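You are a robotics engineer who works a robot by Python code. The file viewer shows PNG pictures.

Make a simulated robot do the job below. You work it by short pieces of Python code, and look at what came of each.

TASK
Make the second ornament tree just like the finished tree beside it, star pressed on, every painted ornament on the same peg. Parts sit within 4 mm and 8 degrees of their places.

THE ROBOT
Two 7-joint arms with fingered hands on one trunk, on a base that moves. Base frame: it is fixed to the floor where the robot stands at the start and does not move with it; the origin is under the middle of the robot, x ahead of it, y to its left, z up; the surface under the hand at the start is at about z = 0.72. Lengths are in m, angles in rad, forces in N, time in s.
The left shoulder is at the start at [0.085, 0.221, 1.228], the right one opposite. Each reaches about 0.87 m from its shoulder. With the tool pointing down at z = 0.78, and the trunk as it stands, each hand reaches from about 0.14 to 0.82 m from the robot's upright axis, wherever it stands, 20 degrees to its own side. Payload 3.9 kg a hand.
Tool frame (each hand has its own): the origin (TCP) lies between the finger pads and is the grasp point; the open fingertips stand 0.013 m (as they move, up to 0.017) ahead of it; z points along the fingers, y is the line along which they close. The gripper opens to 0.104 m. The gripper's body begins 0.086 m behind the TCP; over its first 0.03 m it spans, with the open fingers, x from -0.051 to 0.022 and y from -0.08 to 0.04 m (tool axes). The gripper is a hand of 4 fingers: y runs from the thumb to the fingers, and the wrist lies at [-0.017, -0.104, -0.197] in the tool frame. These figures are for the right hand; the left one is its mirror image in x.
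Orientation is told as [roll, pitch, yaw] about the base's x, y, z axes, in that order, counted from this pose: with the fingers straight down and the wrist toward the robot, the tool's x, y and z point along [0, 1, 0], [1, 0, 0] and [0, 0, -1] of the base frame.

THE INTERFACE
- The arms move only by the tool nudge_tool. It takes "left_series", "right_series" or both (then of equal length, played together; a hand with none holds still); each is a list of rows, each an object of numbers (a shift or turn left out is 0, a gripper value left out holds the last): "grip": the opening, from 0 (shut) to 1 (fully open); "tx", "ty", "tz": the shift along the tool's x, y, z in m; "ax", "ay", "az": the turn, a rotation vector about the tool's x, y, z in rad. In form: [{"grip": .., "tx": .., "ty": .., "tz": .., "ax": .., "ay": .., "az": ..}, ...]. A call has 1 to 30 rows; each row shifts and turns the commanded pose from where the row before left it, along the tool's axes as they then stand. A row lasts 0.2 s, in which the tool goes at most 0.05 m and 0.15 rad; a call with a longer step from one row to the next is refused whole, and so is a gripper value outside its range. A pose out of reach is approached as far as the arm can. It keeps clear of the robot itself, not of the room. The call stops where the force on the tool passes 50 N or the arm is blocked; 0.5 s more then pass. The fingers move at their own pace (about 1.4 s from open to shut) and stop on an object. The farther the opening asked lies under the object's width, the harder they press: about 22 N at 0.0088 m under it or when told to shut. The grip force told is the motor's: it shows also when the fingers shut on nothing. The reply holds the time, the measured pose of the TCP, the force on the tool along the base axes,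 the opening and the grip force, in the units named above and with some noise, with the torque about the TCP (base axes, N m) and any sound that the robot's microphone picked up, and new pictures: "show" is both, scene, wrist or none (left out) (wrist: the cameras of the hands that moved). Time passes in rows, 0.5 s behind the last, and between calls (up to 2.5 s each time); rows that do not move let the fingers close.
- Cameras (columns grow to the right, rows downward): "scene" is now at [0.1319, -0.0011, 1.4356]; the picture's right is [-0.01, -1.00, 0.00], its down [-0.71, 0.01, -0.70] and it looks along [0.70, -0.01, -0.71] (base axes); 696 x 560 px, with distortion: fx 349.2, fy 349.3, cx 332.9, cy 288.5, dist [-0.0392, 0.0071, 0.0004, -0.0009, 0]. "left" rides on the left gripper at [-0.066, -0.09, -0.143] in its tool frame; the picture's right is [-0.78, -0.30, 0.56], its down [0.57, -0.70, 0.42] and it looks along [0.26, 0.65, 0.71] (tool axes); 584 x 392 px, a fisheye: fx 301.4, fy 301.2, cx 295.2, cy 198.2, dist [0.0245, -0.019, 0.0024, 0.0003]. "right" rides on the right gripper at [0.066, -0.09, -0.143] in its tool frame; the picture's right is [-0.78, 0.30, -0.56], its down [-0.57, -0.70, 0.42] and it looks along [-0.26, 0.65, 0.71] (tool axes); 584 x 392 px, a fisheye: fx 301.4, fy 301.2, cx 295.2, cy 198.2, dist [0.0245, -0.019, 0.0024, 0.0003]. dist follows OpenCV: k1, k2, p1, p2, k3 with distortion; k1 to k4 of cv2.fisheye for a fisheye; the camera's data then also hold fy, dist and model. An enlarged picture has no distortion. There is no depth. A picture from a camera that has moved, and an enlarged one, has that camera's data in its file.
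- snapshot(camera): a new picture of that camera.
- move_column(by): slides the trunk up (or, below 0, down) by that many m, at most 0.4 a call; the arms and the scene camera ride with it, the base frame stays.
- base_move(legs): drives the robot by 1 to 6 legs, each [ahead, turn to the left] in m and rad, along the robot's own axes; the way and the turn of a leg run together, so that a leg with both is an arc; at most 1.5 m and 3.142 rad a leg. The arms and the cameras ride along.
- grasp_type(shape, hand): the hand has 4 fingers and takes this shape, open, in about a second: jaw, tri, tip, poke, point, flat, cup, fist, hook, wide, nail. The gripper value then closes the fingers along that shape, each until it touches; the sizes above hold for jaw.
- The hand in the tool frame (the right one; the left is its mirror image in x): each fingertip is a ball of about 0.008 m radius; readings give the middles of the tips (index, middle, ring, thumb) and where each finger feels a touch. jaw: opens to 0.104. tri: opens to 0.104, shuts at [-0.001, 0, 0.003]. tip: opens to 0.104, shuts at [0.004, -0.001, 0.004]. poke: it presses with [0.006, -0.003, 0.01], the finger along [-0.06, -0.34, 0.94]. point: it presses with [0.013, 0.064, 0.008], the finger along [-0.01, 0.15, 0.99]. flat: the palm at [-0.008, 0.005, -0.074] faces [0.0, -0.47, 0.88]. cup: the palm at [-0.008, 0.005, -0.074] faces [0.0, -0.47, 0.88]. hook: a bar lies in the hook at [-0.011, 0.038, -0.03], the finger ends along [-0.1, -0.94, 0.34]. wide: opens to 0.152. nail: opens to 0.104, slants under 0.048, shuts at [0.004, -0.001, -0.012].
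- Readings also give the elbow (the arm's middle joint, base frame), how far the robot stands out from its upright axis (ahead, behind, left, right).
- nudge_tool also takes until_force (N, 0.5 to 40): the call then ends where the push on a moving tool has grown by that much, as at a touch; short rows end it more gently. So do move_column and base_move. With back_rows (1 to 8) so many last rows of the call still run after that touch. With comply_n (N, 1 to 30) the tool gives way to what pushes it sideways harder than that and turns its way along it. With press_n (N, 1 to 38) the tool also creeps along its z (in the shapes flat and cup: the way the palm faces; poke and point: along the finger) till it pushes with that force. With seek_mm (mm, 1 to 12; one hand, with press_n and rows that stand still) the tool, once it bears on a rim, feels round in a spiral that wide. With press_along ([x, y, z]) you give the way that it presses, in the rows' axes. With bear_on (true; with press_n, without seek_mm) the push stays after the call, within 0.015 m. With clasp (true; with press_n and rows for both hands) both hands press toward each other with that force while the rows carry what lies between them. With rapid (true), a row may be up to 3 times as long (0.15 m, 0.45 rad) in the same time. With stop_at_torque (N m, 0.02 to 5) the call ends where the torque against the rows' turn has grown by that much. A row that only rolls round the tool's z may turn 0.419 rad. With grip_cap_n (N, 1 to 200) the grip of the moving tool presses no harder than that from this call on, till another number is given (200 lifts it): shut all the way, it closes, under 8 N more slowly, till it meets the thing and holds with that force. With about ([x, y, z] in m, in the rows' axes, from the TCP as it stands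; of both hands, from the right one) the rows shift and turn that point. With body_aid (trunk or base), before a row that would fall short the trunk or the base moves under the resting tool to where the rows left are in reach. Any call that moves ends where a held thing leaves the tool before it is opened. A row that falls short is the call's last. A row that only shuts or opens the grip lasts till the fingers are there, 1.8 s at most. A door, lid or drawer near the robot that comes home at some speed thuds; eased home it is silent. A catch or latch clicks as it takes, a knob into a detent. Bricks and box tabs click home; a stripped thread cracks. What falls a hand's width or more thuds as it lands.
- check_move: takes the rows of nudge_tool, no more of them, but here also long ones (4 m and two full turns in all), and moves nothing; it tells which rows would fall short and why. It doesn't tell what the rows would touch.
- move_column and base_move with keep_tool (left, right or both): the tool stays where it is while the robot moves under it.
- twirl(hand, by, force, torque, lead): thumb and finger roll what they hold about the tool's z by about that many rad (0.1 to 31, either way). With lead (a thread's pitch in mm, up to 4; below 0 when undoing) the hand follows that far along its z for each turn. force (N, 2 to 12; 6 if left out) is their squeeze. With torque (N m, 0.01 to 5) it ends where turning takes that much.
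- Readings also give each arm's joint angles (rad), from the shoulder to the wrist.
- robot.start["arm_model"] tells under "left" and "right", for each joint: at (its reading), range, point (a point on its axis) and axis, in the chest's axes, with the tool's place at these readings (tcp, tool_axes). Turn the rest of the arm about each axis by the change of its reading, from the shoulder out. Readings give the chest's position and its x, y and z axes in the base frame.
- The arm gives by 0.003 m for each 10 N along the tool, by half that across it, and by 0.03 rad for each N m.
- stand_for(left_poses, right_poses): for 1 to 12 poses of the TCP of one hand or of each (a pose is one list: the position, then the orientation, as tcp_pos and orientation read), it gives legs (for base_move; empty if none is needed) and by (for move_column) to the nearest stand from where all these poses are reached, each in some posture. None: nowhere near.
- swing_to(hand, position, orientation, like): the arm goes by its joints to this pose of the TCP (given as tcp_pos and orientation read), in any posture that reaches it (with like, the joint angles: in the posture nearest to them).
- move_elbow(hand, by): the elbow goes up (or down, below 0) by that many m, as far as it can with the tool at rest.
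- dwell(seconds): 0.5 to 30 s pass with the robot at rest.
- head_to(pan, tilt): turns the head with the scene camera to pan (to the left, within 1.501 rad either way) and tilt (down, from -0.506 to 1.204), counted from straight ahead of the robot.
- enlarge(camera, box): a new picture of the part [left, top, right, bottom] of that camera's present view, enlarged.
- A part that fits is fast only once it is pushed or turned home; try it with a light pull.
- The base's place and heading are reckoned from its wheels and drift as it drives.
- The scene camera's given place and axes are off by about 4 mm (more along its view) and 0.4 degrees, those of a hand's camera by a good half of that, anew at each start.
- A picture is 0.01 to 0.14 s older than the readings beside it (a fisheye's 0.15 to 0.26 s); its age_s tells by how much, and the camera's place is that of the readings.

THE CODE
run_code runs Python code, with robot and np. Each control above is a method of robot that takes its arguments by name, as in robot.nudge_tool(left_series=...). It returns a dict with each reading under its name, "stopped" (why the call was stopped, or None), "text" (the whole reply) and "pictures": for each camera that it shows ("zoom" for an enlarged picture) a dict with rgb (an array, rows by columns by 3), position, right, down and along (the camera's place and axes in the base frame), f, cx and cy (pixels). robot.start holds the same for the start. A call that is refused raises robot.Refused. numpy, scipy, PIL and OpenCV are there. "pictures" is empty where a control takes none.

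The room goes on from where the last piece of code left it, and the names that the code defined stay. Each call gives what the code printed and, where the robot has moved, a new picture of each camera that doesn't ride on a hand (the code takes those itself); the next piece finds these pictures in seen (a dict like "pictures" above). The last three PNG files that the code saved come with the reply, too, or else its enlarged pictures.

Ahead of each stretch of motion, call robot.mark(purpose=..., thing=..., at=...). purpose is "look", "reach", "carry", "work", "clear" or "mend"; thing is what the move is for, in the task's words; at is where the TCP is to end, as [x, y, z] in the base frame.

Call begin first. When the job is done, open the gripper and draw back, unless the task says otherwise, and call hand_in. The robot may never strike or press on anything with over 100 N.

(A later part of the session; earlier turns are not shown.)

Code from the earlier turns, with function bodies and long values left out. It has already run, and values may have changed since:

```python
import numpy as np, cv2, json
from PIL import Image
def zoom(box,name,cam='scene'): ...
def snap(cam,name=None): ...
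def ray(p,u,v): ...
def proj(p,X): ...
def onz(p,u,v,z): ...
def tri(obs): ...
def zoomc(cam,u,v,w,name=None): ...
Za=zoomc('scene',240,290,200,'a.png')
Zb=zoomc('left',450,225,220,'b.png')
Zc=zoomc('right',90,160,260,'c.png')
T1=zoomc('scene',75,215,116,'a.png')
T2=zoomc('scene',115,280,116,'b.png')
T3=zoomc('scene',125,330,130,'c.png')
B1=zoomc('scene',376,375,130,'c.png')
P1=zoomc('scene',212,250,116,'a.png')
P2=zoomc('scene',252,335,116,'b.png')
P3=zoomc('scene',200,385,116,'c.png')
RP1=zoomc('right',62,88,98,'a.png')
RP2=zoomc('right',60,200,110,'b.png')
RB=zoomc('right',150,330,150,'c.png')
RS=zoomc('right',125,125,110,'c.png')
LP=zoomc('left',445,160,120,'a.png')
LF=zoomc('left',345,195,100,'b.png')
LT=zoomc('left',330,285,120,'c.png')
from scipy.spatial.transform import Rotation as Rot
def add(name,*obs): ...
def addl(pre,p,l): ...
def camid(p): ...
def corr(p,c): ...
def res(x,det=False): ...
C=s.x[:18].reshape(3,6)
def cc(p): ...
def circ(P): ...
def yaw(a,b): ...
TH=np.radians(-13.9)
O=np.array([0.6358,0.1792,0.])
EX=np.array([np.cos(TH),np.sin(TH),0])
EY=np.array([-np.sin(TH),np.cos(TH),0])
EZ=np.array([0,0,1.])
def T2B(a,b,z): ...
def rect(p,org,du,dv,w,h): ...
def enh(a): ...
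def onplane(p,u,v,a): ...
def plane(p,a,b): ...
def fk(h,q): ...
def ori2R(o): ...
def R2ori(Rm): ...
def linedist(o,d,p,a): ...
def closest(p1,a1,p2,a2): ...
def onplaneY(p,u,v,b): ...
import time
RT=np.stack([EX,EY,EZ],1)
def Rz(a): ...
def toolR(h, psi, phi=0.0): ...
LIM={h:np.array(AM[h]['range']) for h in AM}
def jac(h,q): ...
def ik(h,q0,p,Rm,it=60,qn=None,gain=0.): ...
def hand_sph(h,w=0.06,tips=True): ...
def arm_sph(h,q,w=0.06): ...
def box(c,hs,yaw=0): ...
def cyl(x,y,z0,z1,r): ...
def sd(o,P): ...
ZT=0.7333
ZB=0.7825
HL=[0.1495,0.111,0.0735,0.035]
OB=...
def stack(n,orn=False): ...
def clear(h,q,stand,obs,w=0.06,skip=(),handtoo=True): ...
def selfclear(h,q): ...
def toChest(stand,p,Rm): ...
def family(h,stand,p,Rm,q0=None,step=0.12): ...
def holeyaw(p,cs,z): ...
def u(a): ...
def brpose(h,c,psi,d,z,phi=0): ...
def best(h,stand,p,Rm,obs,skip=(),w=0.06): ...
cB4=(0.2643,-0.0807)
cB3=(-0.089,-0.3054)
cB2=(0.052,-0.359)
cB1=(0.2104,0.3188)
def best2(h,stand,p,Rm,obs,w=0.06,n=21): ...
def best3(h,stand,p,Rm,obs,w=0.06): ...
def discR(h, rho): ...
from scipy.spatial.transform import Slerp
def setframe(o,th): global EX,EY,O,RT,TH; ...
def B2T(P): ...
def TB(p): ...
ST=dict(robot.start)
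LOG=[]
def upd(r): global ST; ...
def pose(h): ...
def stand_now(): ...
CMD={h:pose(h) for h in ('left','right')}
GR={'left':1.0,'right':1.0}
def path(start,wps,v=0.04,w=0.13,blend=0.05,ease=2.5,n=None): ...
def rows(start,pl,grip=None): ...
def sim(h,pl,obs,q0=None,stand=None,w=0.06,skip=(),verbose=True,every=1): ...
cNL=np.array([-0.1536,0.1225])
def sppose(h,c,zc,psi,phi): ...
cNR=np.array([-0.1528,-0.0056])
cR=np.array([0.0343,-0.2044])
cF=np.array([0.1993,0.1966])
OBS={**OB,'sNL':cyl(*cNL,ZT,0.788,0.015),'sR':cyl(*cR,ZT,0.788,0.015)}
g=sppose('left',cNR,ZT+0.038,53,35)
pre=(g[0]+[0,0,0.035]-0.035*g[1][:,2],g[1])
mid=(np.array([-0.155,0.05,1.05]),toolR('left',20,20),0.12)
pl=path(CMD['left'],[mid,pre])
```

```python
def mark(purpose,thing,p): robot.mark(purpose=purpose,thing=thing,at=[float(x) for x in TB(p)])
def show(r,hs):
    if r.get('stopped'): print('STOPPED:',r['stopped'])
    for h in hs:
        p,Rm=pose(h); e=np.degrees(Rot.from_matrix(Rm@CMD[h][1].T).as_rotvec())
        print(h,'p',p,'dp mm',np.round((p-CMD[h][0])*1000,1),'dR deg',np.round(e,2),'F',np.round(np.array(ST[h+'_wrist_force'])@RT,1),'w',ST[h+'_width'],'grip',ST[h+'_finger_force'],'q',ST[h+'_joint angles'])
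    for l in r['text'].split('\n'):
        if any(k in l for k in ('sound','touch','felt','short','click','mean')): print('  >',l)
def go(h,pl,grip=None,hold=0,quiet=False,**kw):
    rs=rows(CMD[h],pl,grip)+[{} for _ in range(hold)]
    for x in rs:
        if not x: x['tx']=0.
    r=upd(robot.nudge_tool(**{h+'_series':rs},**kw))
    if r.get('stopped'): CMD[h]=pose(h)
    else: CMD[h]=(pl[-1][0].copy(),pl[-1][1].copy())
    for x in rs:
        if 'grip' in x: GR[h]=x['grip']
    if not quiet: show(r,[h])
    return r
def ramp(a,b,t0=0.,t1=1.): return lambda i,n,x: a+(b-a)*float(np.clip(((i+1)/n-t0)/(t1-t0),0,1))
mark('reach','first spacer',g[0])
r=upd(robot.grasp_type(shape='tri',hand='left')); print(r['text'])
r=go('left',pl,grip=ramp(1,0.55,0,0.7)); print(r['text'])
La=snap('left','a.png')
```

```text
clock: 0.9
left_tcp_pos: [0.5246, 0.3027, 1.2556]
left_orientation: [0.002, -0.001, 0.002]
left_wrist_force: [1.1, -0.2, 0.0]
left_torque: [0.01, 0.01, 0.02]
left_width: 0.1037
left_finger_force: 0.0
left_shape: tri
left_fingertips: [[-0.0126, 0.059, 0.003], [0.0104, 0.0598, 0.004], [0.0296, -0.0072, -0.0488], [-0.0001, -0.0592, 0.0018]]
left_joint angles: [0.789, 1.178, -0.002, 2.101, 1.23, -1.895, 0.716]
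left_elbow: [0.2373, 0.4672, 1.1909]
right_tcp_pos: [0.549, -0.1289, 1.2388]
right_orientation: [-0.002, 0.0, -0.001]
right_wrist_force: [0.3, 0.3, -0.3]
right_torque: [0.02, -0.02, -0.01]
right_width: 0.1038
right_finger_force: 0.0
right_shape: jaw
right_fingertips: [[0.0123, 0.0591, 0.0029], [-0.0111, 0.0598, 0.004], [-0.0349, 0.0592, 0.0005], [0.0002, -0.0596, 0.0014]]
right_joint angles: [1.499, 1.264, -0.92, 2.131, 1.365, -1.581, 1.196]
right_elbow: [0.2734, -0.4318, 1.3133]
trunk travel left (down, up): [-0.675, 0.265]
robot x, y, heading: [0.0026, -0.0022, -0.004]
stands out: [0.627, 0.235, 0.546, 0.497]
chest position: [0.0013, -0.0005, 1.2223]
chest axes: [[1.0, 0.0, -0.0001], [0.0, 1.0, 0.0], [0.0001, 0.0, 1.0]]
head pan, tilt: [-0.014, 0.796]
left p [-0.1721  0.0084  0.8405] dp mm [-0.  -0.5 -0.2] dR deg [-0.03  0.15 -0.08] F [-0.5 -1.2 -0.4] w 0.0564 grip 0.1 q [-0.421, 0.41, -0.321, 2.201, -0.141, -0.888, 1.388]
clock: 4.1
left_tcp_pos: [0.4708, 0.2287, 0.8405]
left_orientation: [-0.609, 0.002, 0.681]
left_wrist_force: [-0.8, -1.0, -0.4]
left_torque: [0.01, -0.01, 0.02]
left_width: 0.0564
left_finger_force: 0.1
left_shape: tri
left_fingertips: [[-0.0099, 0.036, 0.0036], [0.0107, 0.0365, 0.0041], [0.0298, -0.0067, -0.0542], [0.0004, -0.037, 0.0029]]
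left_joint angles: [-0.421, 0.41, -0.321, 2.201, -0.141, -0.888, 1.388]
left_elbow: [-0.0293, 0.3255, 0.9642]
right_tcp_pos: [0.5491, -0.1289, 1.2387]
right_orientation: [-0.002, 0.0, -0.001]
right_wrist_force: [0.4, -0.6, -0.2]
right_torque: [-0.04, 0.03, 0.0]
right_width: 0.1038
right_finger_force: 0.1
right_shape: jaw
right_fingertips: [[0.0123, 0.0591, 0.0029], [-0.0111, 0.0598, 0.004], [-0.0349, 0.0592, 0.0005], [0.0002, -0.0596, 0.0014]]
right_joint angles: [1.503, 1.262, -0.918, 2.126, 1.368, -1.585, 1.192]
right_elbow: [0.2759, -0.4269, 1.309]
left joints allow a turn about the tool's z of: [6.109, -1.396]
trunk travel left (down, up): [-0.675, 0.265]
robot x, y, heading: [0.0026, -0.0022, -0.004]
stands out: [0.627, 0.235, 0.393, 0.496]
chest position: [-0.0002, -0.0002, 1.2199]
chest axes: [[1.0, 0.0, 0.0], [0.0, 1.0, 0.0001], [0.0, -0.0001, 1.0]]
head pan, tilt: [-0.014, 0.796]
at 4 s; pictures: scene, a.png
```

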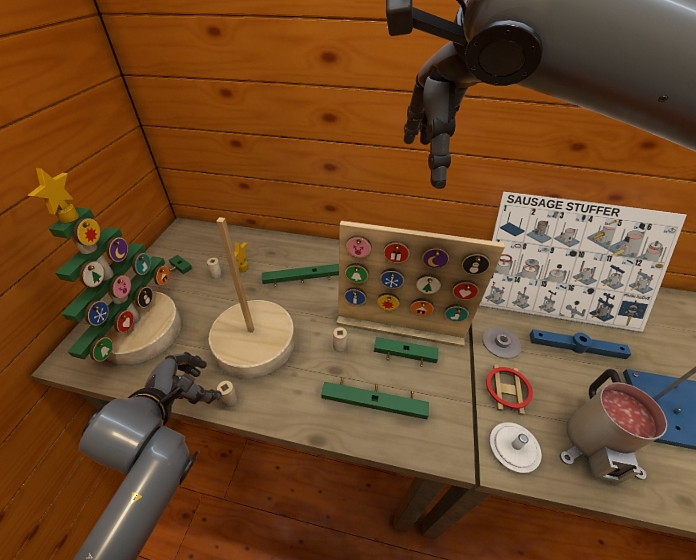

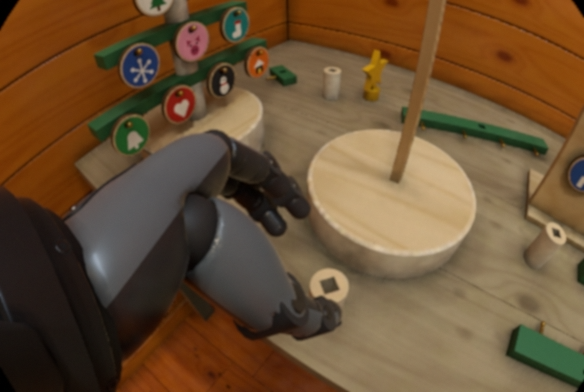

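```python
from scipy.ndimage import map_coordinates, gaussian_filter
PAR={}; PRI={}
def par(n,v,s): PAR[n]=float(v); PRI[n]=(float(v),s)
def par6(n,v,st_,sr):
    for i in range(6): par(f'{n}{i}',0,(st_[i] if hasattr(st_,'__len__') else st_) if i<3 else sr); PAR[f'{n}{i}']=float(v[i])
def g6(n,V): return np.array([V[f'{n}{i}'] for i in range(6)])
CAMS=['scene','left','right']
par6('mscene',C[0],[.003,.003,.005],.005); par6('mleft',C[1],.002,.003); par6('mright',C[2],.002,.003)
for n,v,s_ in (('ZT',ZT,.003),('tb',.017,.001),('wb',.031,.001),('hole',.013,.001),('hs',.0555,.002),('rs',.015,.001),('ZB',ZB,.003),('rb',.098,.002),('ZP',1.0885,.003),('wp',.0115,.001),('px',0,.003),('py',0,.003),('pa',0,.05),('ptx',0,.0005),('pty',0,.0005),('peg',.019,.002),
 ('L0',.1495,.002),('L1',.1112,.002),('L2',.0733,.002),('L3',.035,.002)): par(n,v,s_)
for n,c,a in (('b4',cB4,22.5),('b3',cB3,180.4),('b2',cB2,0),('b1',cB1,-26.9),('sNL',cNL,-10.5),('sNR',cNR,-37),('sR',cR,13.5),('sF',cF,-5)):
    par(n+'x',c[0],.01); par(n+'y',c[1],.01); par(n+'a',np.radians(a),.2)
par('mx',-0.033,.01); par('my',0.2915,.01); par('ma',np.pi/2,.05)
par('f0x',0,1e-6); par('f0y',0,1e-6); par('f0a',0,1e-6); STAND=0
SHOTS=[]
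def newshot(cam):
    k=len(SHOTS); SHOTS.append(dict(cam=cam,stand=STAND,clock=ST['clock'])); par6(f'n{k}_',np.zeros(6),.0004,.0012); return k
def rv(a):
    t=np.linalg.norm(a)
    if t<1e-12: return np.eye(3)
    k=a/t; Kx=np.array([[0,-k[2],k[1]],[k[2],0,-k[0]],[-k[1],k[0],0]]); return np.eye(3)+np.sin(t)*Kx+(1-np.cos(t))*Kx@Kx
def rz(a): c,s_=np.cos(a),np.sin(a); return np.array([[c,-s_,0],[s_,c,0],[0,0,1.]])
def tag(p,k):
    Rm=np.stack([p['right'],p['down'],p['along']],1); U,_,Vt=np.linalg.svd(Rm)
    p['shot']=k; p['R0']=RT.T@U@Vt; p['p0']=B2T(p['position']); return p
def campose(p,V):
    sh=SHOTS[p['shot']]; c=g6('m'+sh['cam'],V)+g6(f"n{p['shot']}_",V); f=f"f{sh['stand']}"; F=rz(V[f+'a'])
    return F@(p['p0']+p['R0']@c[:3])+[V[f+'x'],V[f+'y'],0], F@p['R0']@rv(c[3:])
def tcam(p,V=None):
    o,Rm=campose(p,PAR if V is None else V); q=dict(p); q['position']=o; q['right'],q['down'],q['along']=Rm.T; return q
def pj(p,o,Rm,X):
    c=(X-o)@Rm; return p['f']*c[:,:2]/c[:,2:]+[p['cx'],p['cy']]
# ---- edge samplers: return points, tangents, visible
def seg(a,b,n,m=0.1):
    t=np.linspace(m,1-m,n)[:,None]; return a+(b-a)*t,np.tile((b-a)/np.linalg.norm(b-a),(n,1))
def cat(L): return tuple(np.concatenate([x[i] for x in L]) for i in range(3))
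def e_box(c,Rm,h,o,ns,inner=True,bottom=True):
    L=[]; ol=(o-c)@Rm
    for ax in range(3):
        if ns[ax]==0: continue
        i,j=(ax+1)%3,(ax+2)%3
        for si in (-1,1):
            for sj in (-1,1):
                a=np.zeros(3); a[i]=si*h[i]; a[j]=sj*h[j]; b=a.copy(); a[ax]=-h[ax]; b[ax]=h[ax]
                f1=si*ol[i]>h[i]; f2=sj*ol[j]>h[j]; vis=(f1 or f2) if inner else (f1!=f2)
                if not bottom and ax!=2 and a[2]<0: vis=False
                P,T_=seg(c+Rm@a,c+Rm@b,ns[ax],0.5/ns[ax] if ns[ax]>4 else 0.25); L.append((P,T_,np.full(len(P),vis)))
    return cat(L)
def e_sq(c,Rm,w,n=4):
    K=[c+Rm@np.array([a,b,0])*w/2 for a,b in ((1,1),(-1,1),(-1,-1),(1,-1))]
    return cat([(*seg(K[i],K[(i+1)%4],n,0.22),np.ones(n,bool)) for i in range(4)])
def e_circ(c,Rm,r,n,o=None,front=False):
    a=np.linspace(0,2*np.pi,n,endpoint=False); d=np.cos(a)[:,None]*Rm[:,0]+np.sin(a)[:,None]*Rm[:,1]; P=c+r*d
    vis=np.ones(n,bool) if not front else ((o-P)*d).sum(1)/np.linalg.norm(o-P,axis=1)>0.1
    return P,np.cross(Rm[:,2],d),vis
def e_cylside(a,b,r,o,n):
    ax=(b-a)/np.linalg.norm(b-a); v=o-a; v=v-(v@ax)*ax; D=np.linalg.norm(v); v/=D; w=np.cross(ax,v); cs=r/D; sn=np.sqrt(1-cs*cs)
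    return cat([(*seg(a+r*(cs*v+s_*sn*w),b+r*(cs*v+s_*sn*w),n,0.08),np.ones(n,bool)) for s_ in (-1,1)])
def e_spacer(c,Rm,V,o):   # c = bottom centre
    top=c+Rm[:,2]*V['hs']
    return cat([e_circ(top,Rm,V['rs'],28),e_sq(top,Rm,V['hole']),e_cylside(c,top,V['rs'],o,9),e_circ(c,Rm,V['rs'],24,o,True)])
def e_branch(c,Rm,k,V,o,bottom=True):  # c = centre; pegs toward -x
    n=[20,16,12,6][k]
    return cat([e_box(c,Rm,np.array([V['wb']/2,V[f'L{k}'],V['tb']/2]),o,(4,n,2),bottom=bottom),e_sq(c+Rm[:,2]*V['tb']/2,Rm,V['hole'])])
def poleR(V): return rv(np.array([V['ptx'],V['pty'],0]))@rz(V['pa'])
def poleP(V,z): return np.array([V['px'],V['py'],V['ZP']])+poleR(V)[:,2]*(z-V['ZP'])
ZLOW=[None]
def f_pole(V,o):
    z0=V['ZB']; c=poleP(V,(V['ZP']+z0)/2); h=np.array([V['wp']/2,V['wp']/2,(V['ZP']-z0)/2])
    a=e_box(c,poleR(V),h,o,(0,0,60),inner=False); b=e_box(c,poleR(V),h,o,(3,3,0),inner=False,bottom=False)
    return cat([a,b])
FE={'pole':f_pole,'base':lambda V,o:e_circ(poleP(V,V['ZB']),np.eye(3),V['rb'],40)}
for n in ('sNL','sNR','sR','sF'): FE[n]=lambda V,o,n=n:e_spacer(np.array([V[n+'x'],V[n+'y'],V['ZT']]),rz(V[n+'a']),V,o)
for k,n in enumerate(('b4','b3','b2','b1')): FE[n]=lambda V,o,n=n,k=k:e_branch(np.array([V[n+'x'],V[n+'y'],V['ZT']+V['tb']/2]),rz(V[n+'a']),k,V,o)
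for k in range(4): FE[f'm{k}']=lambda V,o,k=k:e_box(np.array([V['mx'],V['my'],V['ZB']+(k+1)*(V['hs']+V['tb'])-V['tb']/2]),rz(V['ma']),np.array([V['wb']/2,V[f'L{k}'],V['tb']/2]),o,(4,[20,16,12,6][k],2))
def occluded(P,o,occ,hands):
    hid=np.zeros(len(P),bool); d=o-P; Ln=np.linalg.norm(d,axis=1); d=d/Ln[:,None]
    ts=np.r_[np.arange(0.004,0.08,0.003),np.arange(0.08,0.7,0.005)]
    Q=(P[:,None]+d[:,None]*np.minimum(ts[None],Ln[:,None]-0.01)[...,None]).reshape(-1,3)
    for ob in occ: hid|=(sd(ob,Q).reshape(len(P),-1)<0.0012).any(1)
    for c in hands:
        if np.linalg.norm(c[:3]-o)<c[3]+0.012: continue
        t=np.clip(((c[:3]-P)*d).sum(1),0,Ln); hid|=np.linalg.norm(P+d*t[:,None]-c[:3],axis=1)<c[3]
    return hid
def robot_sph():
    out=[]; s_=stand_now()
    for h in ('left','right'):
        S=arm_sph(h,np.array(ST[h+'_joint angles']),ST[h+'_width']); S[:,:3]=S[:,:3]@rz(s_[2]).T+[s_[0],s_[1],s_[3]]
        S=np.vstack([S[:26],S[28:]]); S[:,3]*=0.92; p,Rm=pose(h)
        out+=[S,np.array([[*(p+Rm@f),0.0095] for f in ST[h+'_fingertips']])]
    return np.vstack(out)
def measure(p,name,rad,V=None,thr=2.5):
    V=PAR if V is None else V; o,Rm=campose(p,V); P,T_,vis=FE[name](V,o); H,W=p['rgb'].shape[:2]
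    vis=vis&(((P-o)@Rm[:,2])>0.03); uv=pj(p,o,Rm,P); t=pj(p,o,Rm,P+T_*1e-4)-uv; t/=np.linalg.norm(t,axis=1)[:,None]; n=np.c_[-t[:,1],t[:,0]]
    vis&=(uv[:,0]>4)&(uv[:,0]<W-5)&(uv[:,1]>4)&(uv[:,1]<H-5)
    if not vis.any(): return None
    occ=[v for k,v in p.get('occ',{}).items() if k not in OWN.get(name,(name,))]
    ii=np.where(vis)[0]; ii=ii[~occluded(P[ii],o,occ,p.get('hands',[]))]
    if len(ii)==0: return None
    if 'sm' not in p: p['sm']=gaussian_filter(np.sqrt(p['rgb'].astype(np.float32)*255),(0.8,0.8,0))
    s_=np.arange(-rad-1,rad+1.01,0.5); w=np.array([-2,-1,0,1,2.])
    Q=uv[ii,None,None]+s_[None,:,None,None]*n[ii,None,None]+w[None,None,:,None]*t[ii,None,None]
    pr=np.stack([map_coordinates(p['sm'][...,c],[Q[...,1],Q[...,0]],order=1,mode='nearest').mean(2) for c in range(3)],-1)
    G=np.linalg.norm(pr[:,2:]-pr[:,:-2],axis=2); sg=s_[1:-1]; sc=G*np.exp(-0.5*(sg/(rad*0.8))**2)
    pk=np.zeros_like(G,bool); pk[:,1:-1]=(G[:,1:-1]>=G[:,2:])&(G[:,1:-1]>=G[:,:-2]); sc=sc*pk
    j=np.clip(sc.argmax(1),1,len(sg)-2); a=np.arange(len(ii)); g0,g1,g2=G[a,j-1],G[a,j],G[a,j+1]
    off=sg[j]+0.5*np.clip(0.5*(g0-g2)/(g0-2*g1+g2-1e-9),-1,1); ok=(g1>thr)&pk[a,j]
    if not ok.any(): return None
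    return dict(p=p,name=name,i=ii[ok],uv=(uv[ii]+off[:,None]*n[ii])[ok],n=n[ii][ok])
OWN={f'm{k}':(f'mb{k}',) for k in range(4)}; OWN['base']=('base',)
def resid(M,V,cache):
    p=M['p']
    if id(p) not in cache: cache[id(p)]=campose(p,V)
    o,Rm=cache[id(p)]; key=(M['name'],p['shot'])
    if key not in cache: cache[key]=FE[M['name']](V,o)[0]
    return ((pj(p,o,Rm,cache[key][M['i']])-M['uv'])*M['n']).sum(1)
class Spy(dict):
    def __init__(s,d): super().__init__(d); s.used=set()
    def __getitem__(s,k): s.used.add(k); return dict.__getitem__(s,k)
def solve(MS,free,sig=1.0,it=4,c=1.2):
    free=list(free); ix={n:i for i,n in enumerate(free)}
    for M in MS:
        if 'dep' not in M: V=Spy(PAR); resid(M,V,{}); M['dep']=V.used
    for k in range(it):
        H=np.diag([1/PRI[n][1]**2 for n in free]); b=np.array([(PRI[n][0]-PAR[n])/PRI[n][1]**2 for n in free])
        cache={}; r0=[resid(M,PAR,cache) for M in MS]; J=[np.zeros((len(r),len(free))) for r in r0]
        for n in free:
            V=dict(PAR); V[n]+=1e-5; cache={}
            for m,M in enumerate(MS):
                if n in M['dep']: J[m][:,ix[n]]=(resid(M,V,cache)-r0[m])/1e-5
        J=np.vstack(J); r=np.concatenate(r0); dx=np.zeros(len(free))
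        for kk in range(12):
            e=r+J@dx; cc_=c*max(1,4*0.6**kk); w=1/(1+(e/cc_)**2)/sig**2/2
            A=H+J.T@(J*w[:,None]); dx=np.linalg.solve(A,b-J.T@(w*r))
        for n in free: PAR[n]+=dx[ix[n]]
    return dict(zip(free,np.sqrt(np.diag(np.linalg.inv(A))))),float(np.median(np.abs(e))),len(e)
def overlay(p,MS,names=None,scale=1):
    im=cv2.resize(p['rgb'],None,fx=scale,fy=scale,interpolation=cv2.INTER_CUBIC); o,Rm=campose(p,PAR)
    for M in MS:
        if M['p'] is not p: continue
        r=resid(M,PAR,{}); uv=pj(p,o,Rm,FE[M['name']](PAR,o)[0][M['i']])
        for x,e in zip(uv,r): cv2.circle(im,(int(round(((x[0]+.5)*scale-.5)*4)),int(round(((x[1]+.5)*scale-.5)*4))),5,(0,255,255) if abs(e)<1.2 else (255,0,255),-1,cv2.LINE_AA,2)
    return im
def tile(ims,name,cols=2):
    h=max(i.shape[0] for i in ims); w=max(i.shape[1] for i in ims); out=np.zeros((h*((len(ims)+cols-1)//cols),w*min(cols,len(ims)),3),np.uint8)
    for k,i in enumerate(ims): out[k//cols*h:k//cols*h+i.shape[0],k%cols*w:k%cols*w+i.shape[1]]=i
    Image.fromarray(out).save(name)
OCC={k:v for k,v in OB.items() if k in('rack','pole','mpole','mstar') or k[:2] in('mb','mo')}
OCC['base']=cyl(0,0,ZT,ZB-0.004,0.097); OCC['mbase']=cyl(-0.033,0.2915,ZT,ZB,0.098)
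for k in range(4): OCC[f'mo{k}']=box((-0.033,0.268,ZB+0.0725*(k+1)-0.026),(HL[k]-0.009,0.006,0.026))
ks=[newshot(c) for c in CAMS]
stk=ST; ST=dict(robot.start); hs0=robot_sph(); ST=stk
PICS=[]
for p in (T1,T2,T3,B1,P1,P2,P3,Za): PICS.append(tag(p,0))
for p in (Zb,LP,LF,LT): PICS.append(tag(p,1))
for p in (RP1,RP2,RB,RS,Zc): PICS.append(tag(p,2))
for p in PICS: p['occ']=dict(OCC); p['hands']=hs0; p['names']=list(FE)
def measall(pics,rad): return [M for p in pics for n in p['names'] for M in [measure(p,n,rad)] if M is not None]
t=time.time()
for rad in (5,3):
    MS=measall(PICS,rad); sg,med,n=solve(MS,list(PAR),it=2); print(med,n,time.time()-t)
def pp(pre=None):
    print({k:round(v*1000,1) if k[-1]!='a' else round(np.degrees(v),1) for k,v in PAR.items() if (k[0]!='n' and (pre is None or any(k.startswith(x) for x in pre)))})
pp()
tile([overlay(p,MS) for p in (B1,P1,Zc,Zb)],'a.png')
```

```text
0.2469557086989665 3658 4.340415000915527
0.23043181901677587 3609 7.381568908691406
{'mscene0': np.float64(1.7), 'mscene1': np.float64(-0.7), 'mscene2': np.float64(4.7), 'mscene3': np.float64(-1.8), 'mscene4': np.float64(1.5), 'mscene5': np.float64(4.3), 'mleft0': np.float64(0.5), 'mleft1': np.float64(-1.1), 'mleft2': np.float64(-3.7), 'mleft3': np.float64(0.3), 'mleft4': np.float64(-1.0), 'mleft5': np.float64(1.5), 'mright0': np.float64(-3.0), 'mright1': np.float64(-1.1), 'mright2': np.float64(1.1), 'mright3': np.float64(0.7), 'mright4': np.float64(0.3), 'mright5': np.float64(-0.6), 'ZT': np.float64(732.8), 'tb': np.float64(17.4), 'wb': np.float64(31.1), 'hole': np.float64(12.9), 'hs': np.float64(55.5), 'rs': np.float64(15.5), 'ZB': np.float64(780.4), 'rb': np.float64(97.9), 'ZP': np.float64(1089.9), 'wp': np.float64(11.2), 'px': np.float64(-0.0), 'py': np.float64(-0.0), 'pa': np.float64(-0.3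), 'ptx': np.float64(-0.3), 'pty': np.float64(0.0), 'peg': np.float64(19.0), 'L0': np.float64(149.9), 'L1': np.float64(111.6), 'L2': np.float64(73.4), 'L3': np.float64(35.1), 'b4x': np.float64(265.9), 'b4y': np.float64(-79.7), 'b4a': np.float64(22.4), 'b3x': np.float64(-87.8), 'b3y': np.float64(-304.7), 'b3a': np.float64(180.4), 'b2x': np.float64(53.9), 'b2y': np.float64(-358.9), 'b2a': np.float64(-0.2), 'b1x': np.float64(211.9), 'b1y': np.float64(319.8), 'b1a': np.float64(-27.0), 'sNLx': np.float64(-152.4), 'sNLy': np.float64(123.1), 'sNLa': np.float64(-10.3), 'sNRx': np.float64(-151.8), 'sNRy': np.float64(-5.1), 'sNRa': np.float64(-37.2), 'sRx': np.float64(35.0), 'sRy': np.float64(-203.6), 'sRa': np.float64(15.5), 'sFx': np.float64(199.4), 'sFy': np.float64(196.4), 'sFa': np.float64(-2.6), 'mx': np.float64(-31.8), 'my': np.float64(292.3), 'ma': np.float64(89.7), 'f0x': np.float64(-0.0), 'f0y': np.float64(-0.0), 'f0a': np.float64(-0.0)}
at 4 s; pictures: a.png
```

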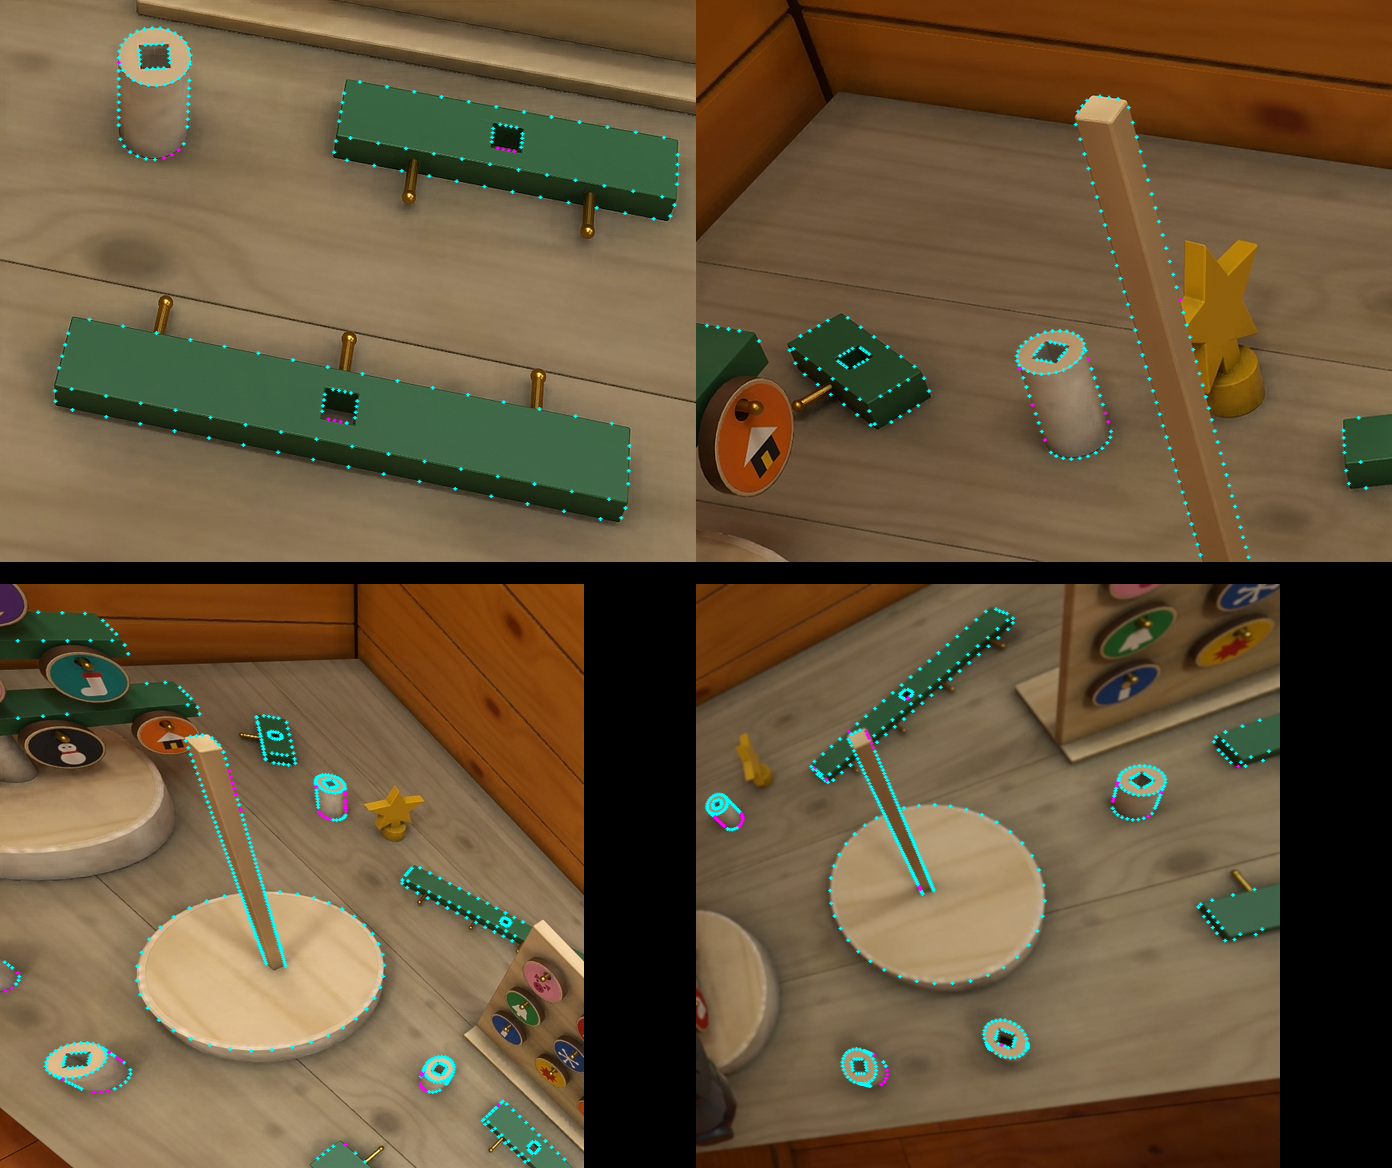

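```python
def shot(cam):
    p=snap(cam); k=newshot(cam); tag(p,k); p['cam']=cam; p['hands']=robot_sph(); return p
def look(full,X,size,names,minw=None,occ=None):
    cam=full['cam']; q=tcam(full); uv=proj(q,X)[0]; D=np.linalg.norm(np.array(X)-q['position']); W,H=(696,560) if cam=='scene' else (584,392)
    w=max(size/D*full['f'],minw or 70); uu=np.clip(uv[0],w/2,W-w/2); vv=np.clip(uv[1],w/2,H-w/2)
    bx=[int(round(max(0,uu-w/2))),int(round(max(0,vv-w/2))),int(round(min(W,uu+w/2))),int(round(min(H,vv+w/2)))]
    z=robot.enlarge(camera=cam,box=bx)['pictures']['zoom']
    assert np.linalg.norm(np.array(z['position'])-full['position'])<0.002
    tag(z,full['shot']); z['names']=list(names); z['occ']=dict(OCC if occ is None else occ); z['hands']=full['hands']; return z
def pp(pre=None):
    print(' '.join(f"{k}={np.degrees(v):.2f}d" if k[-1]=='a' else f"{k}={v*1000:.1f}" for k,v in PAR.items() if (k[0]!='n' and (pre is None or any(k.startswith(x) for x in pre)))))
STATIC=['pole','base','sNL','sNR','sR','sF','b4','b3','b2','b1','m0','m1','m2','m3']
f=shot('left')
new=[look(f,(*cNR,0.775),0.08,STATIC),look(f,(0,0,0.82),0.25,STATIC),look(f,(-0.03,0.29,0.88),0.3,STATIC),look(f,(0.24,0.1,0.76),0.35,STATIC),look(f,(0,-0.22,0.76),0.2,STATIC)]
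for rad in (14,7,3):
    M2=measall(new,rad); print(solve(M2,[f"n{f['shot']}_{i}" for i in range(6)],it=2)[1:], g6(f"n{f['shot']}_",PAR))
tile([overlay(p,M2) for p in new[:4]],'a.png')
```

```text
(1.3290005514260828, 815) [-0.003  -0.0026 -0.0029  0.0046  0.0054 -0.0016]
(0.5478966180890907, 855) [-0.0033 -0.0041 -0.0043  0.0026  0.0048  0.001 ]
(0.4992532781915669, 863) [-0.0033 -0.0043 -0.0046  0.0027  0.0043  0.0015]
at 4 s; pictures: a.png
```

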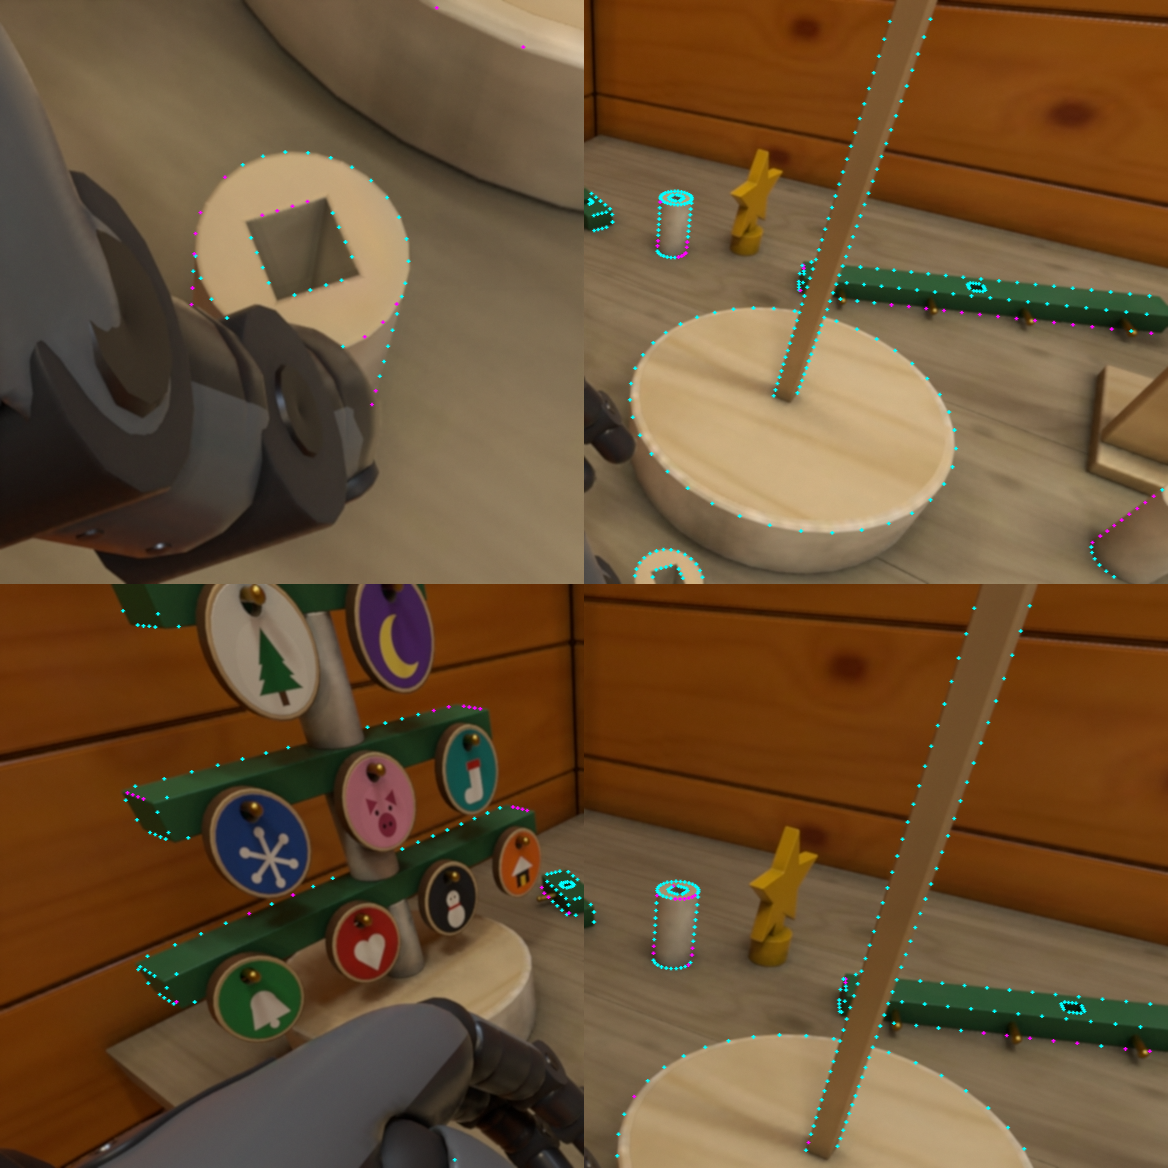

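```python
for k in PRI:
    if k in('ZT','ZB','ZP','px','py','mx','my','rb','L0','L1','L2','L3','hs') or (k[0] in 'bs' and k[-1] in 'xy'): PRI[k]=(PRI[k][0],0.05)
    if k in('tb','wb','hole','rs','wp'): PRI[k]=(PRI[k][0],0.005)
PICS+=new
for rad in (4,3):
    MS=measall(PICS,rad); sg,med,n=solve(MS,list(PAR),it=3); print(med,n)
pp()
for k in range(len(SHOTS)): print(SHOTS[k],g6(f'n{k}_',PAR)*1000)
print({k:round(sg[k]*1000,1) for k in ('ZT','ZP','px','py','sNRx','sNRy')})
fs=shot('scene'); hz=look(fs,(-0.17,0.01,0.83),0.2,STATIC); fr=shot('right'); hr=look(fr,(-0.17,0.01,0.83),0.22,STATIC)
def tips(p,h):
    im=p['rgb'].copy(); q=tcam(p); P,Rm=pose(h)
    for ft in ST[h+'_fingertips']:
        c=P+Rm@ft; v=c-q['position']; D=np.linalg.norm(v); v/=D; e1=np.cross(v,EZ); e1/=np.linalg.norm(e1); e2=np.cross(v,e1)
        ring=np.array([c+0.008*(np.cos(a)*e1+np.sin(a)*e2) for a in np.linspace(0,6.283,30)])
        for x in proj(q,ring): cv2.circle(im,(int(x[0]*4),int(x[1]*4)),3,(0,255,255),-1,cv2.LINE_AA,2)
    return im
hl=look(f,pose('left')[0],0.12,STATIC)
tile([tips(hz,'left'),tips(hr,'left'),tips(hl,'left')],'a.png')
```

```text
0.2725818143894178 4461
0.26914810764678887 4375
mscene0=5.1 mscene1=0.3 mscene2=0.4 mscene3=-2.2 mscene4=1.1 mscene5=3.8 mleft0=-3.0 mleft1=-2.5 mleft2=-2.5 mleft3=-0.0 mleft4=0.6 mleft5=2.0 mright0=1.7 mright1=-1.6 mright2=3.6 mright3=0.8 mright4=0.2 mright5=-1.4 ZT=719.0 tb=17.8 wb=31.8 hole=13.1 hs=56.8 rs=15.9 ZB=767.9 rb=100.1 ZP=1084.4 wp=11.4 px=6.6 py=2.6 pa=-0.69d ptx=-0.2 pty=0.1 peg=19.0 L0=153.2 L1=114.0 L2=74.9 L3=35.8 b4x=278.6 b4y=-78.6 b4a=22.48d b3x=-82.8 b3y=-309.0 b3a=180.44d b2x=62.1 b2y=-364.4 b2a=-0.12d b1x=223.0 b1y=329.8 b1a=-27.00d sNLx=-149.3 sNLy=128.5 sNLa=-10.26d sNRx=-148.5 sNRy=-2.6 sNRa=-37.16d sRx=42.6 sRy=-205.4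 sRa=15.60d sFx=210.3 sFy=203.6 sFa=-2.58d mx=-26.2 my=301.5 ma=89.71d f0x=-0.0 f0y=-0.0 f0a=0.00d
{'cam': 'scene', 'stand': 0, 'clock': 4.1} [ 0.0901  0.0045  0.0027 -0.1282  0.0652  0.2161]
{'cam': 'left', 'stand': 0, 'clock': 4.1} [ 0.1781  0.0046 -0.0672 -0.4019 -1.6231 -0.7396]
{'cam': 'right', 'stand': 0, 'clock': 4.1} [ 0.0678 -0.0629  0.1434  0.1329  0.0255 -0.2283]
{'cam': 'left', 'stand': 0, 'clock': 4.1} [-0.3    -0.1032 -0.0332  0.3993  1.7195  1.0646]
{'ZT': np.float64(1.7), 'ZP': np.float64(1.2), 'px': np.float64(1.0), 'py': np.float64(1.1), 'sNRx': np.float64(1.0), 'sNRy': np.float64(1.0)}
at 4 s; pictures: a.png
```

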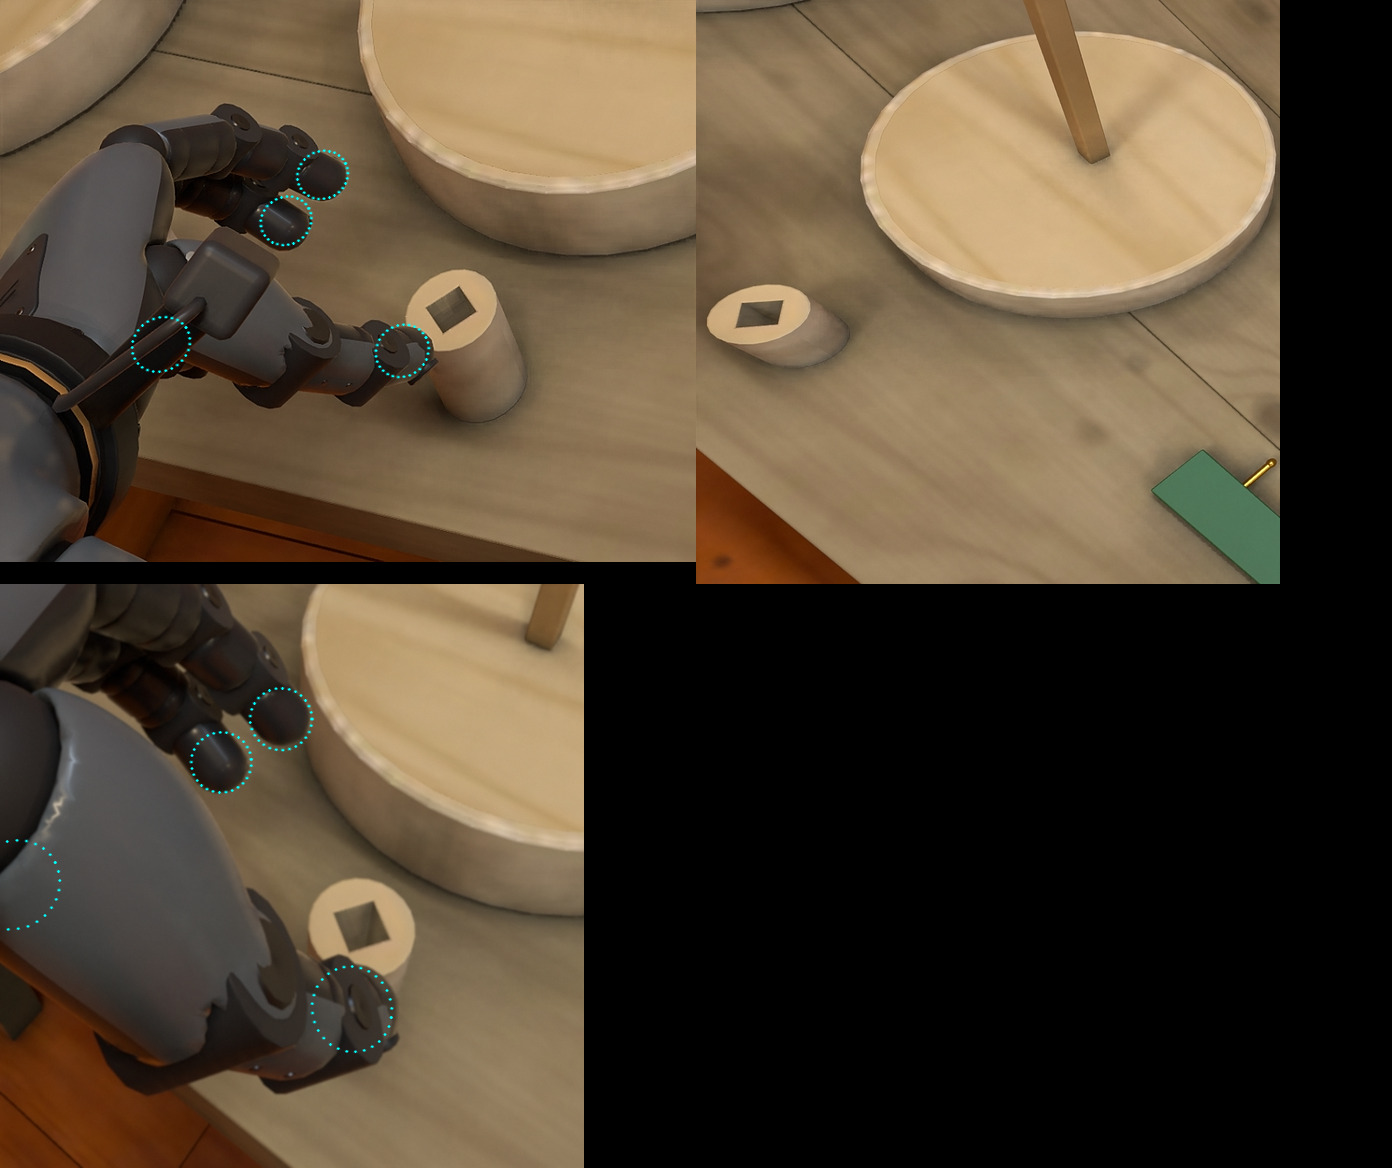

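```python
def remap(o):
    c=np.array([0.0066+1.022*o[1][0],0.0026+1.022*o[1][1],0.719+1.022*(o[1][2]-0.7333)]); return (o[0],c,o[2]*1.022,o[3])
OB={k:remap(v) for k,v in OB.items()}; OCC={k:remap(v) for k,v in OCC.items()}
_stack=stack
def stack(n): return {k:remap(v) for k,v in _stack(n).items()}
for p in PICS: p['occ']=dict(OCC)
def xy(n): return np.array([PAR[n+'x'],PAR[n+'y']])
def sppose(h,c,zc,psi,phi):
    Rm=toolR(h,psi,phi); return np.array([c[0],c[1],zc])-0.0037*Rm[:,2]-(0.0005 if h=='left' else -0.0005)*Rm[:,0],Rm
g=sppose('left',xy('sNR'),PAR['ZT']+0.040,53,35)
pl=path(CMD['left'],[(g[0]+[0,0,0.012]-0.012*g[1][:,2],g[1]),g],v=0.02)
sim('left',pl,OB,skip=('table',),w=0.055)
mark('reach','first spacer',g[0])
r=go('left',pl)
f=shot('left'); a=look(f,pose('left')[0],0.1,STATIC); fs=shot('scene'); b=look(fs,pose('left')[0],0.13,STATIC)
tile([tips(a,'left'),tips(b,'left')],'a.png')
```

```text
rows 7 worst (0.027, 'base', 30, 6) limit margin 0.33 err 0.0000 self 0.068 q [-0.35  0.3  -0.36  1.91 -0.26 -0.7   1.43]
left p [-0.1507 -0.0026  0.7622] dp mm [-0.8 -1.  -0.1] dR deg [-0.06  0.11 -0.14] F [-0.1 -0.   0.3] w 0.0565 grip 0.0 q [-0.358, 0.298, -0.358, 1.908, -0.258, -0.693, 1.426]
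at 6 s; pictures: scene, a.png
```

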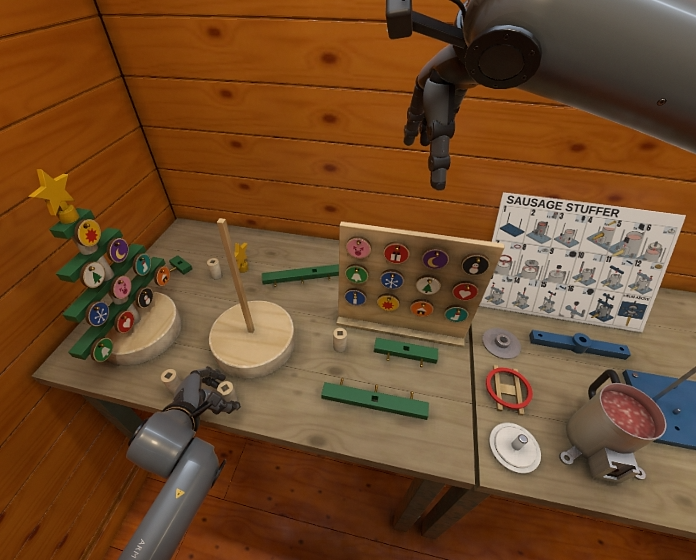

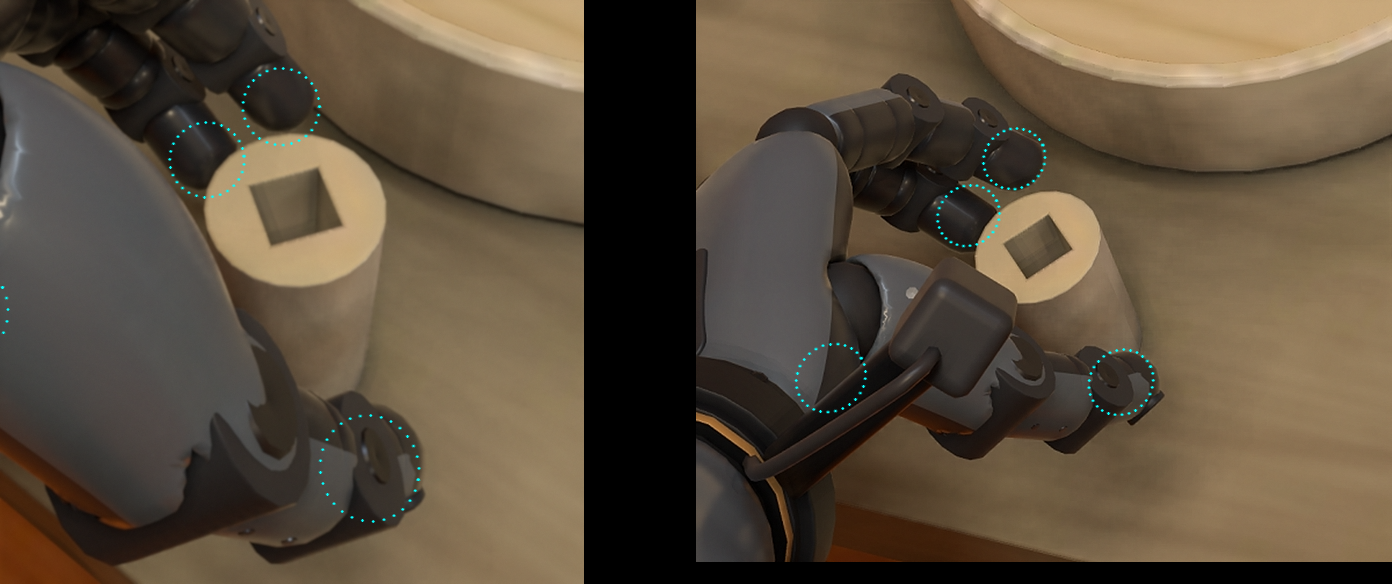

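```python
par('rtip',0.0076,0.0005)
def tipfeat(h):
    P,Rm=pose(h); k=len(FE); st_=STAND; nm=f'tip{k}'; tp=[P+Rm@ft for ft in ST[h+'_fingertips'][:2]]; sgn=1
    dirn=Rm@np.array([0,-0.5,0.87])
    def fn(V,o):
        L=[]; F=rz(V[f'f{st_}a'])
        for c in tp:
            c=F@c+[V[f'f{st_}x'],V[f'f{st_}y'],0]; v=o-c; D=np.linalg.norm(v); v/=D; d=F@dirn; e1=d-(d@v)*v; e1/=np.linalg.norm(e1); e2=np.cross(v,e1); r=V['rtip']
            a=np.linspace(-1.4,1.4,14); dd=np.cos(a)[:,None]*e1+np.sin(a)[:,None]*e2
            L.append((c+r*(r/D*v+np.sqrt(1-r*r/D/D)*dd),np.cross(v,dd),np.ones(14,bool)))
        return cat(L)
    FE[nm]=fn; return nm
def tippic(p,nm): q=dict(p); q['names']=[nm]; q['occ']={}; q['hands']=[]; return q
nm=tipfeat('left')
new=[a,b,look(f,(0,0,0.82),0.25,STATIC),look(f,(-0.03,0.29,0.85),0.3,STATIC),look(fs,(0,0,0.95),0.45,STATIC),look(fs,(0,-0.3,0.74),0.3,STATIC)]
tp=[tippic(a,nm),tippic(b,nm)]
for rad in (12,5):
    M2=measall(new,rad); solve(M2,[f"n{x['shot']}_{i}" for i in range(6) for x in (f,fs)],it=2)
PICS+=new
for rad in (12,5):
    MS=measall(PICS,3); MT=measall(tp,rad); sg,med,n=solve(MS+MT,list(PAR),it=2); print(med,n)
pp()
for k in range(len(SHOTS)): print(SHOTS[k],g6(f'n{k}_',PAR)*1000)
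tile([overlay(tp[0],MT),overlay(tp[1],MT),overlay(a,MS),overlay(b,MS)],'a.png')
P,Rm=pose('left'); print('spacer axis point in tool',Rm.T@(np.array([*xy('sNR'),PAR['ZT']+0.04])-P)*1000, ST['left_fingertips'])
```

```text
0.26629746516226693 5928
0.2670925228985962 5923
mscene0=4.0 mscene1=-0.2 mscene2=3.1 mscene3=-2.2 mscene4=1.2 mscene5=3.8 mleft0=-2.7 mleft1=-2.0 mleft2=-1.1 mleft3=0.4 mleft4=0.5 mleft5=1.5 mright0=0.3 mright1=-2.4 mright2=4.7 mright3=1.1 mright4=0.3 mright5=-1.5 ZT=719.8 tb=17.7 wb=31.8 hole=13.0 hs=56.6 rs=15.8 ZB=768.6 rb=99.8 ZP=1084.1 wp=11.4 px=7.0 py=3.2 pa=-0.64d ptx=-0.2 pty=-0.1 peg=19.0 L0=152.8 L1=113.8 L2=74.8 L3=35.7 b4x=278.4 b4y=-77.7 b4a=22.52d b3x=-82.0 b3y=-307.4 b3a=180.43d b2x=62.5 b2y=-362.6 b2a=-0.11d b1x=222.8 b1y=329.4 b1a=-27.03d sNLx=-148.4 sNLy=128.7 sNLa=-10.03d sNRx=-147.6 sNRy=-2.1 sNRa=-37.13d sRx=43.0 sRy=-204.2 sRa=15.67d sFx=210.2 sFy=203.7 sFa=-2.58d mx=-25.6 my=301.1 ma=89.76d f0x=-0.0 f0y=-0.0 f0a=0.00d rtip=7.2
{'cam': 'scene', 'stand': 0, 'clock': 4.1} [ 0.1098  0.0605 -0.0974  0.0791 -0.0781 -0.0146]
{'cam': 'left', 'stand': 0, 'clock': 4.1} [ 0.1814 -0.2591  0.1597 -0.3764 -1.9155 -0.6076]
{'cam': 'right', 'stand': 0, 'clock': 4.1} [ 0.0132 -0.0953  0.1896  0.1764  0.0552 -0.2369]
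{'cam': 'left', 'stand': 0, 'clock': 4.1} [-0.4852 -1.2958 -0.1726  0.6663  1.9842  1.0715]
{'cam': 'scene', 'stand': 0, 'clock': 4.1} [0. 0. 0. 0. 0. 0.]
{'cam': 'right', 'stand': 0, 'clock': 4.1} [0. 0. 0. 0. 0. 0.]
{'cam': 'left', 'stand': 0, 'clock': 5.8} [ 0.1958  1.4765 -0.0304 -0.2252  0.0101 -0.2173]
{'cam': 'scene', 'stand': 0, 'clock': 5.8} [-0.0385 -0.0637  0.1171 -0.2058  0.1461  0.2361]
spacer axis point in tool [-0.4056  2.2522  3.2221] [[-0.0099, 0.036, 0.0036], [0.0107, 0.0365, 0.0041], [0.0298, -0.0067, -0.0542], [0.0004, -0.037, 0.0029]]
at 6 s; pictures: a.png
```

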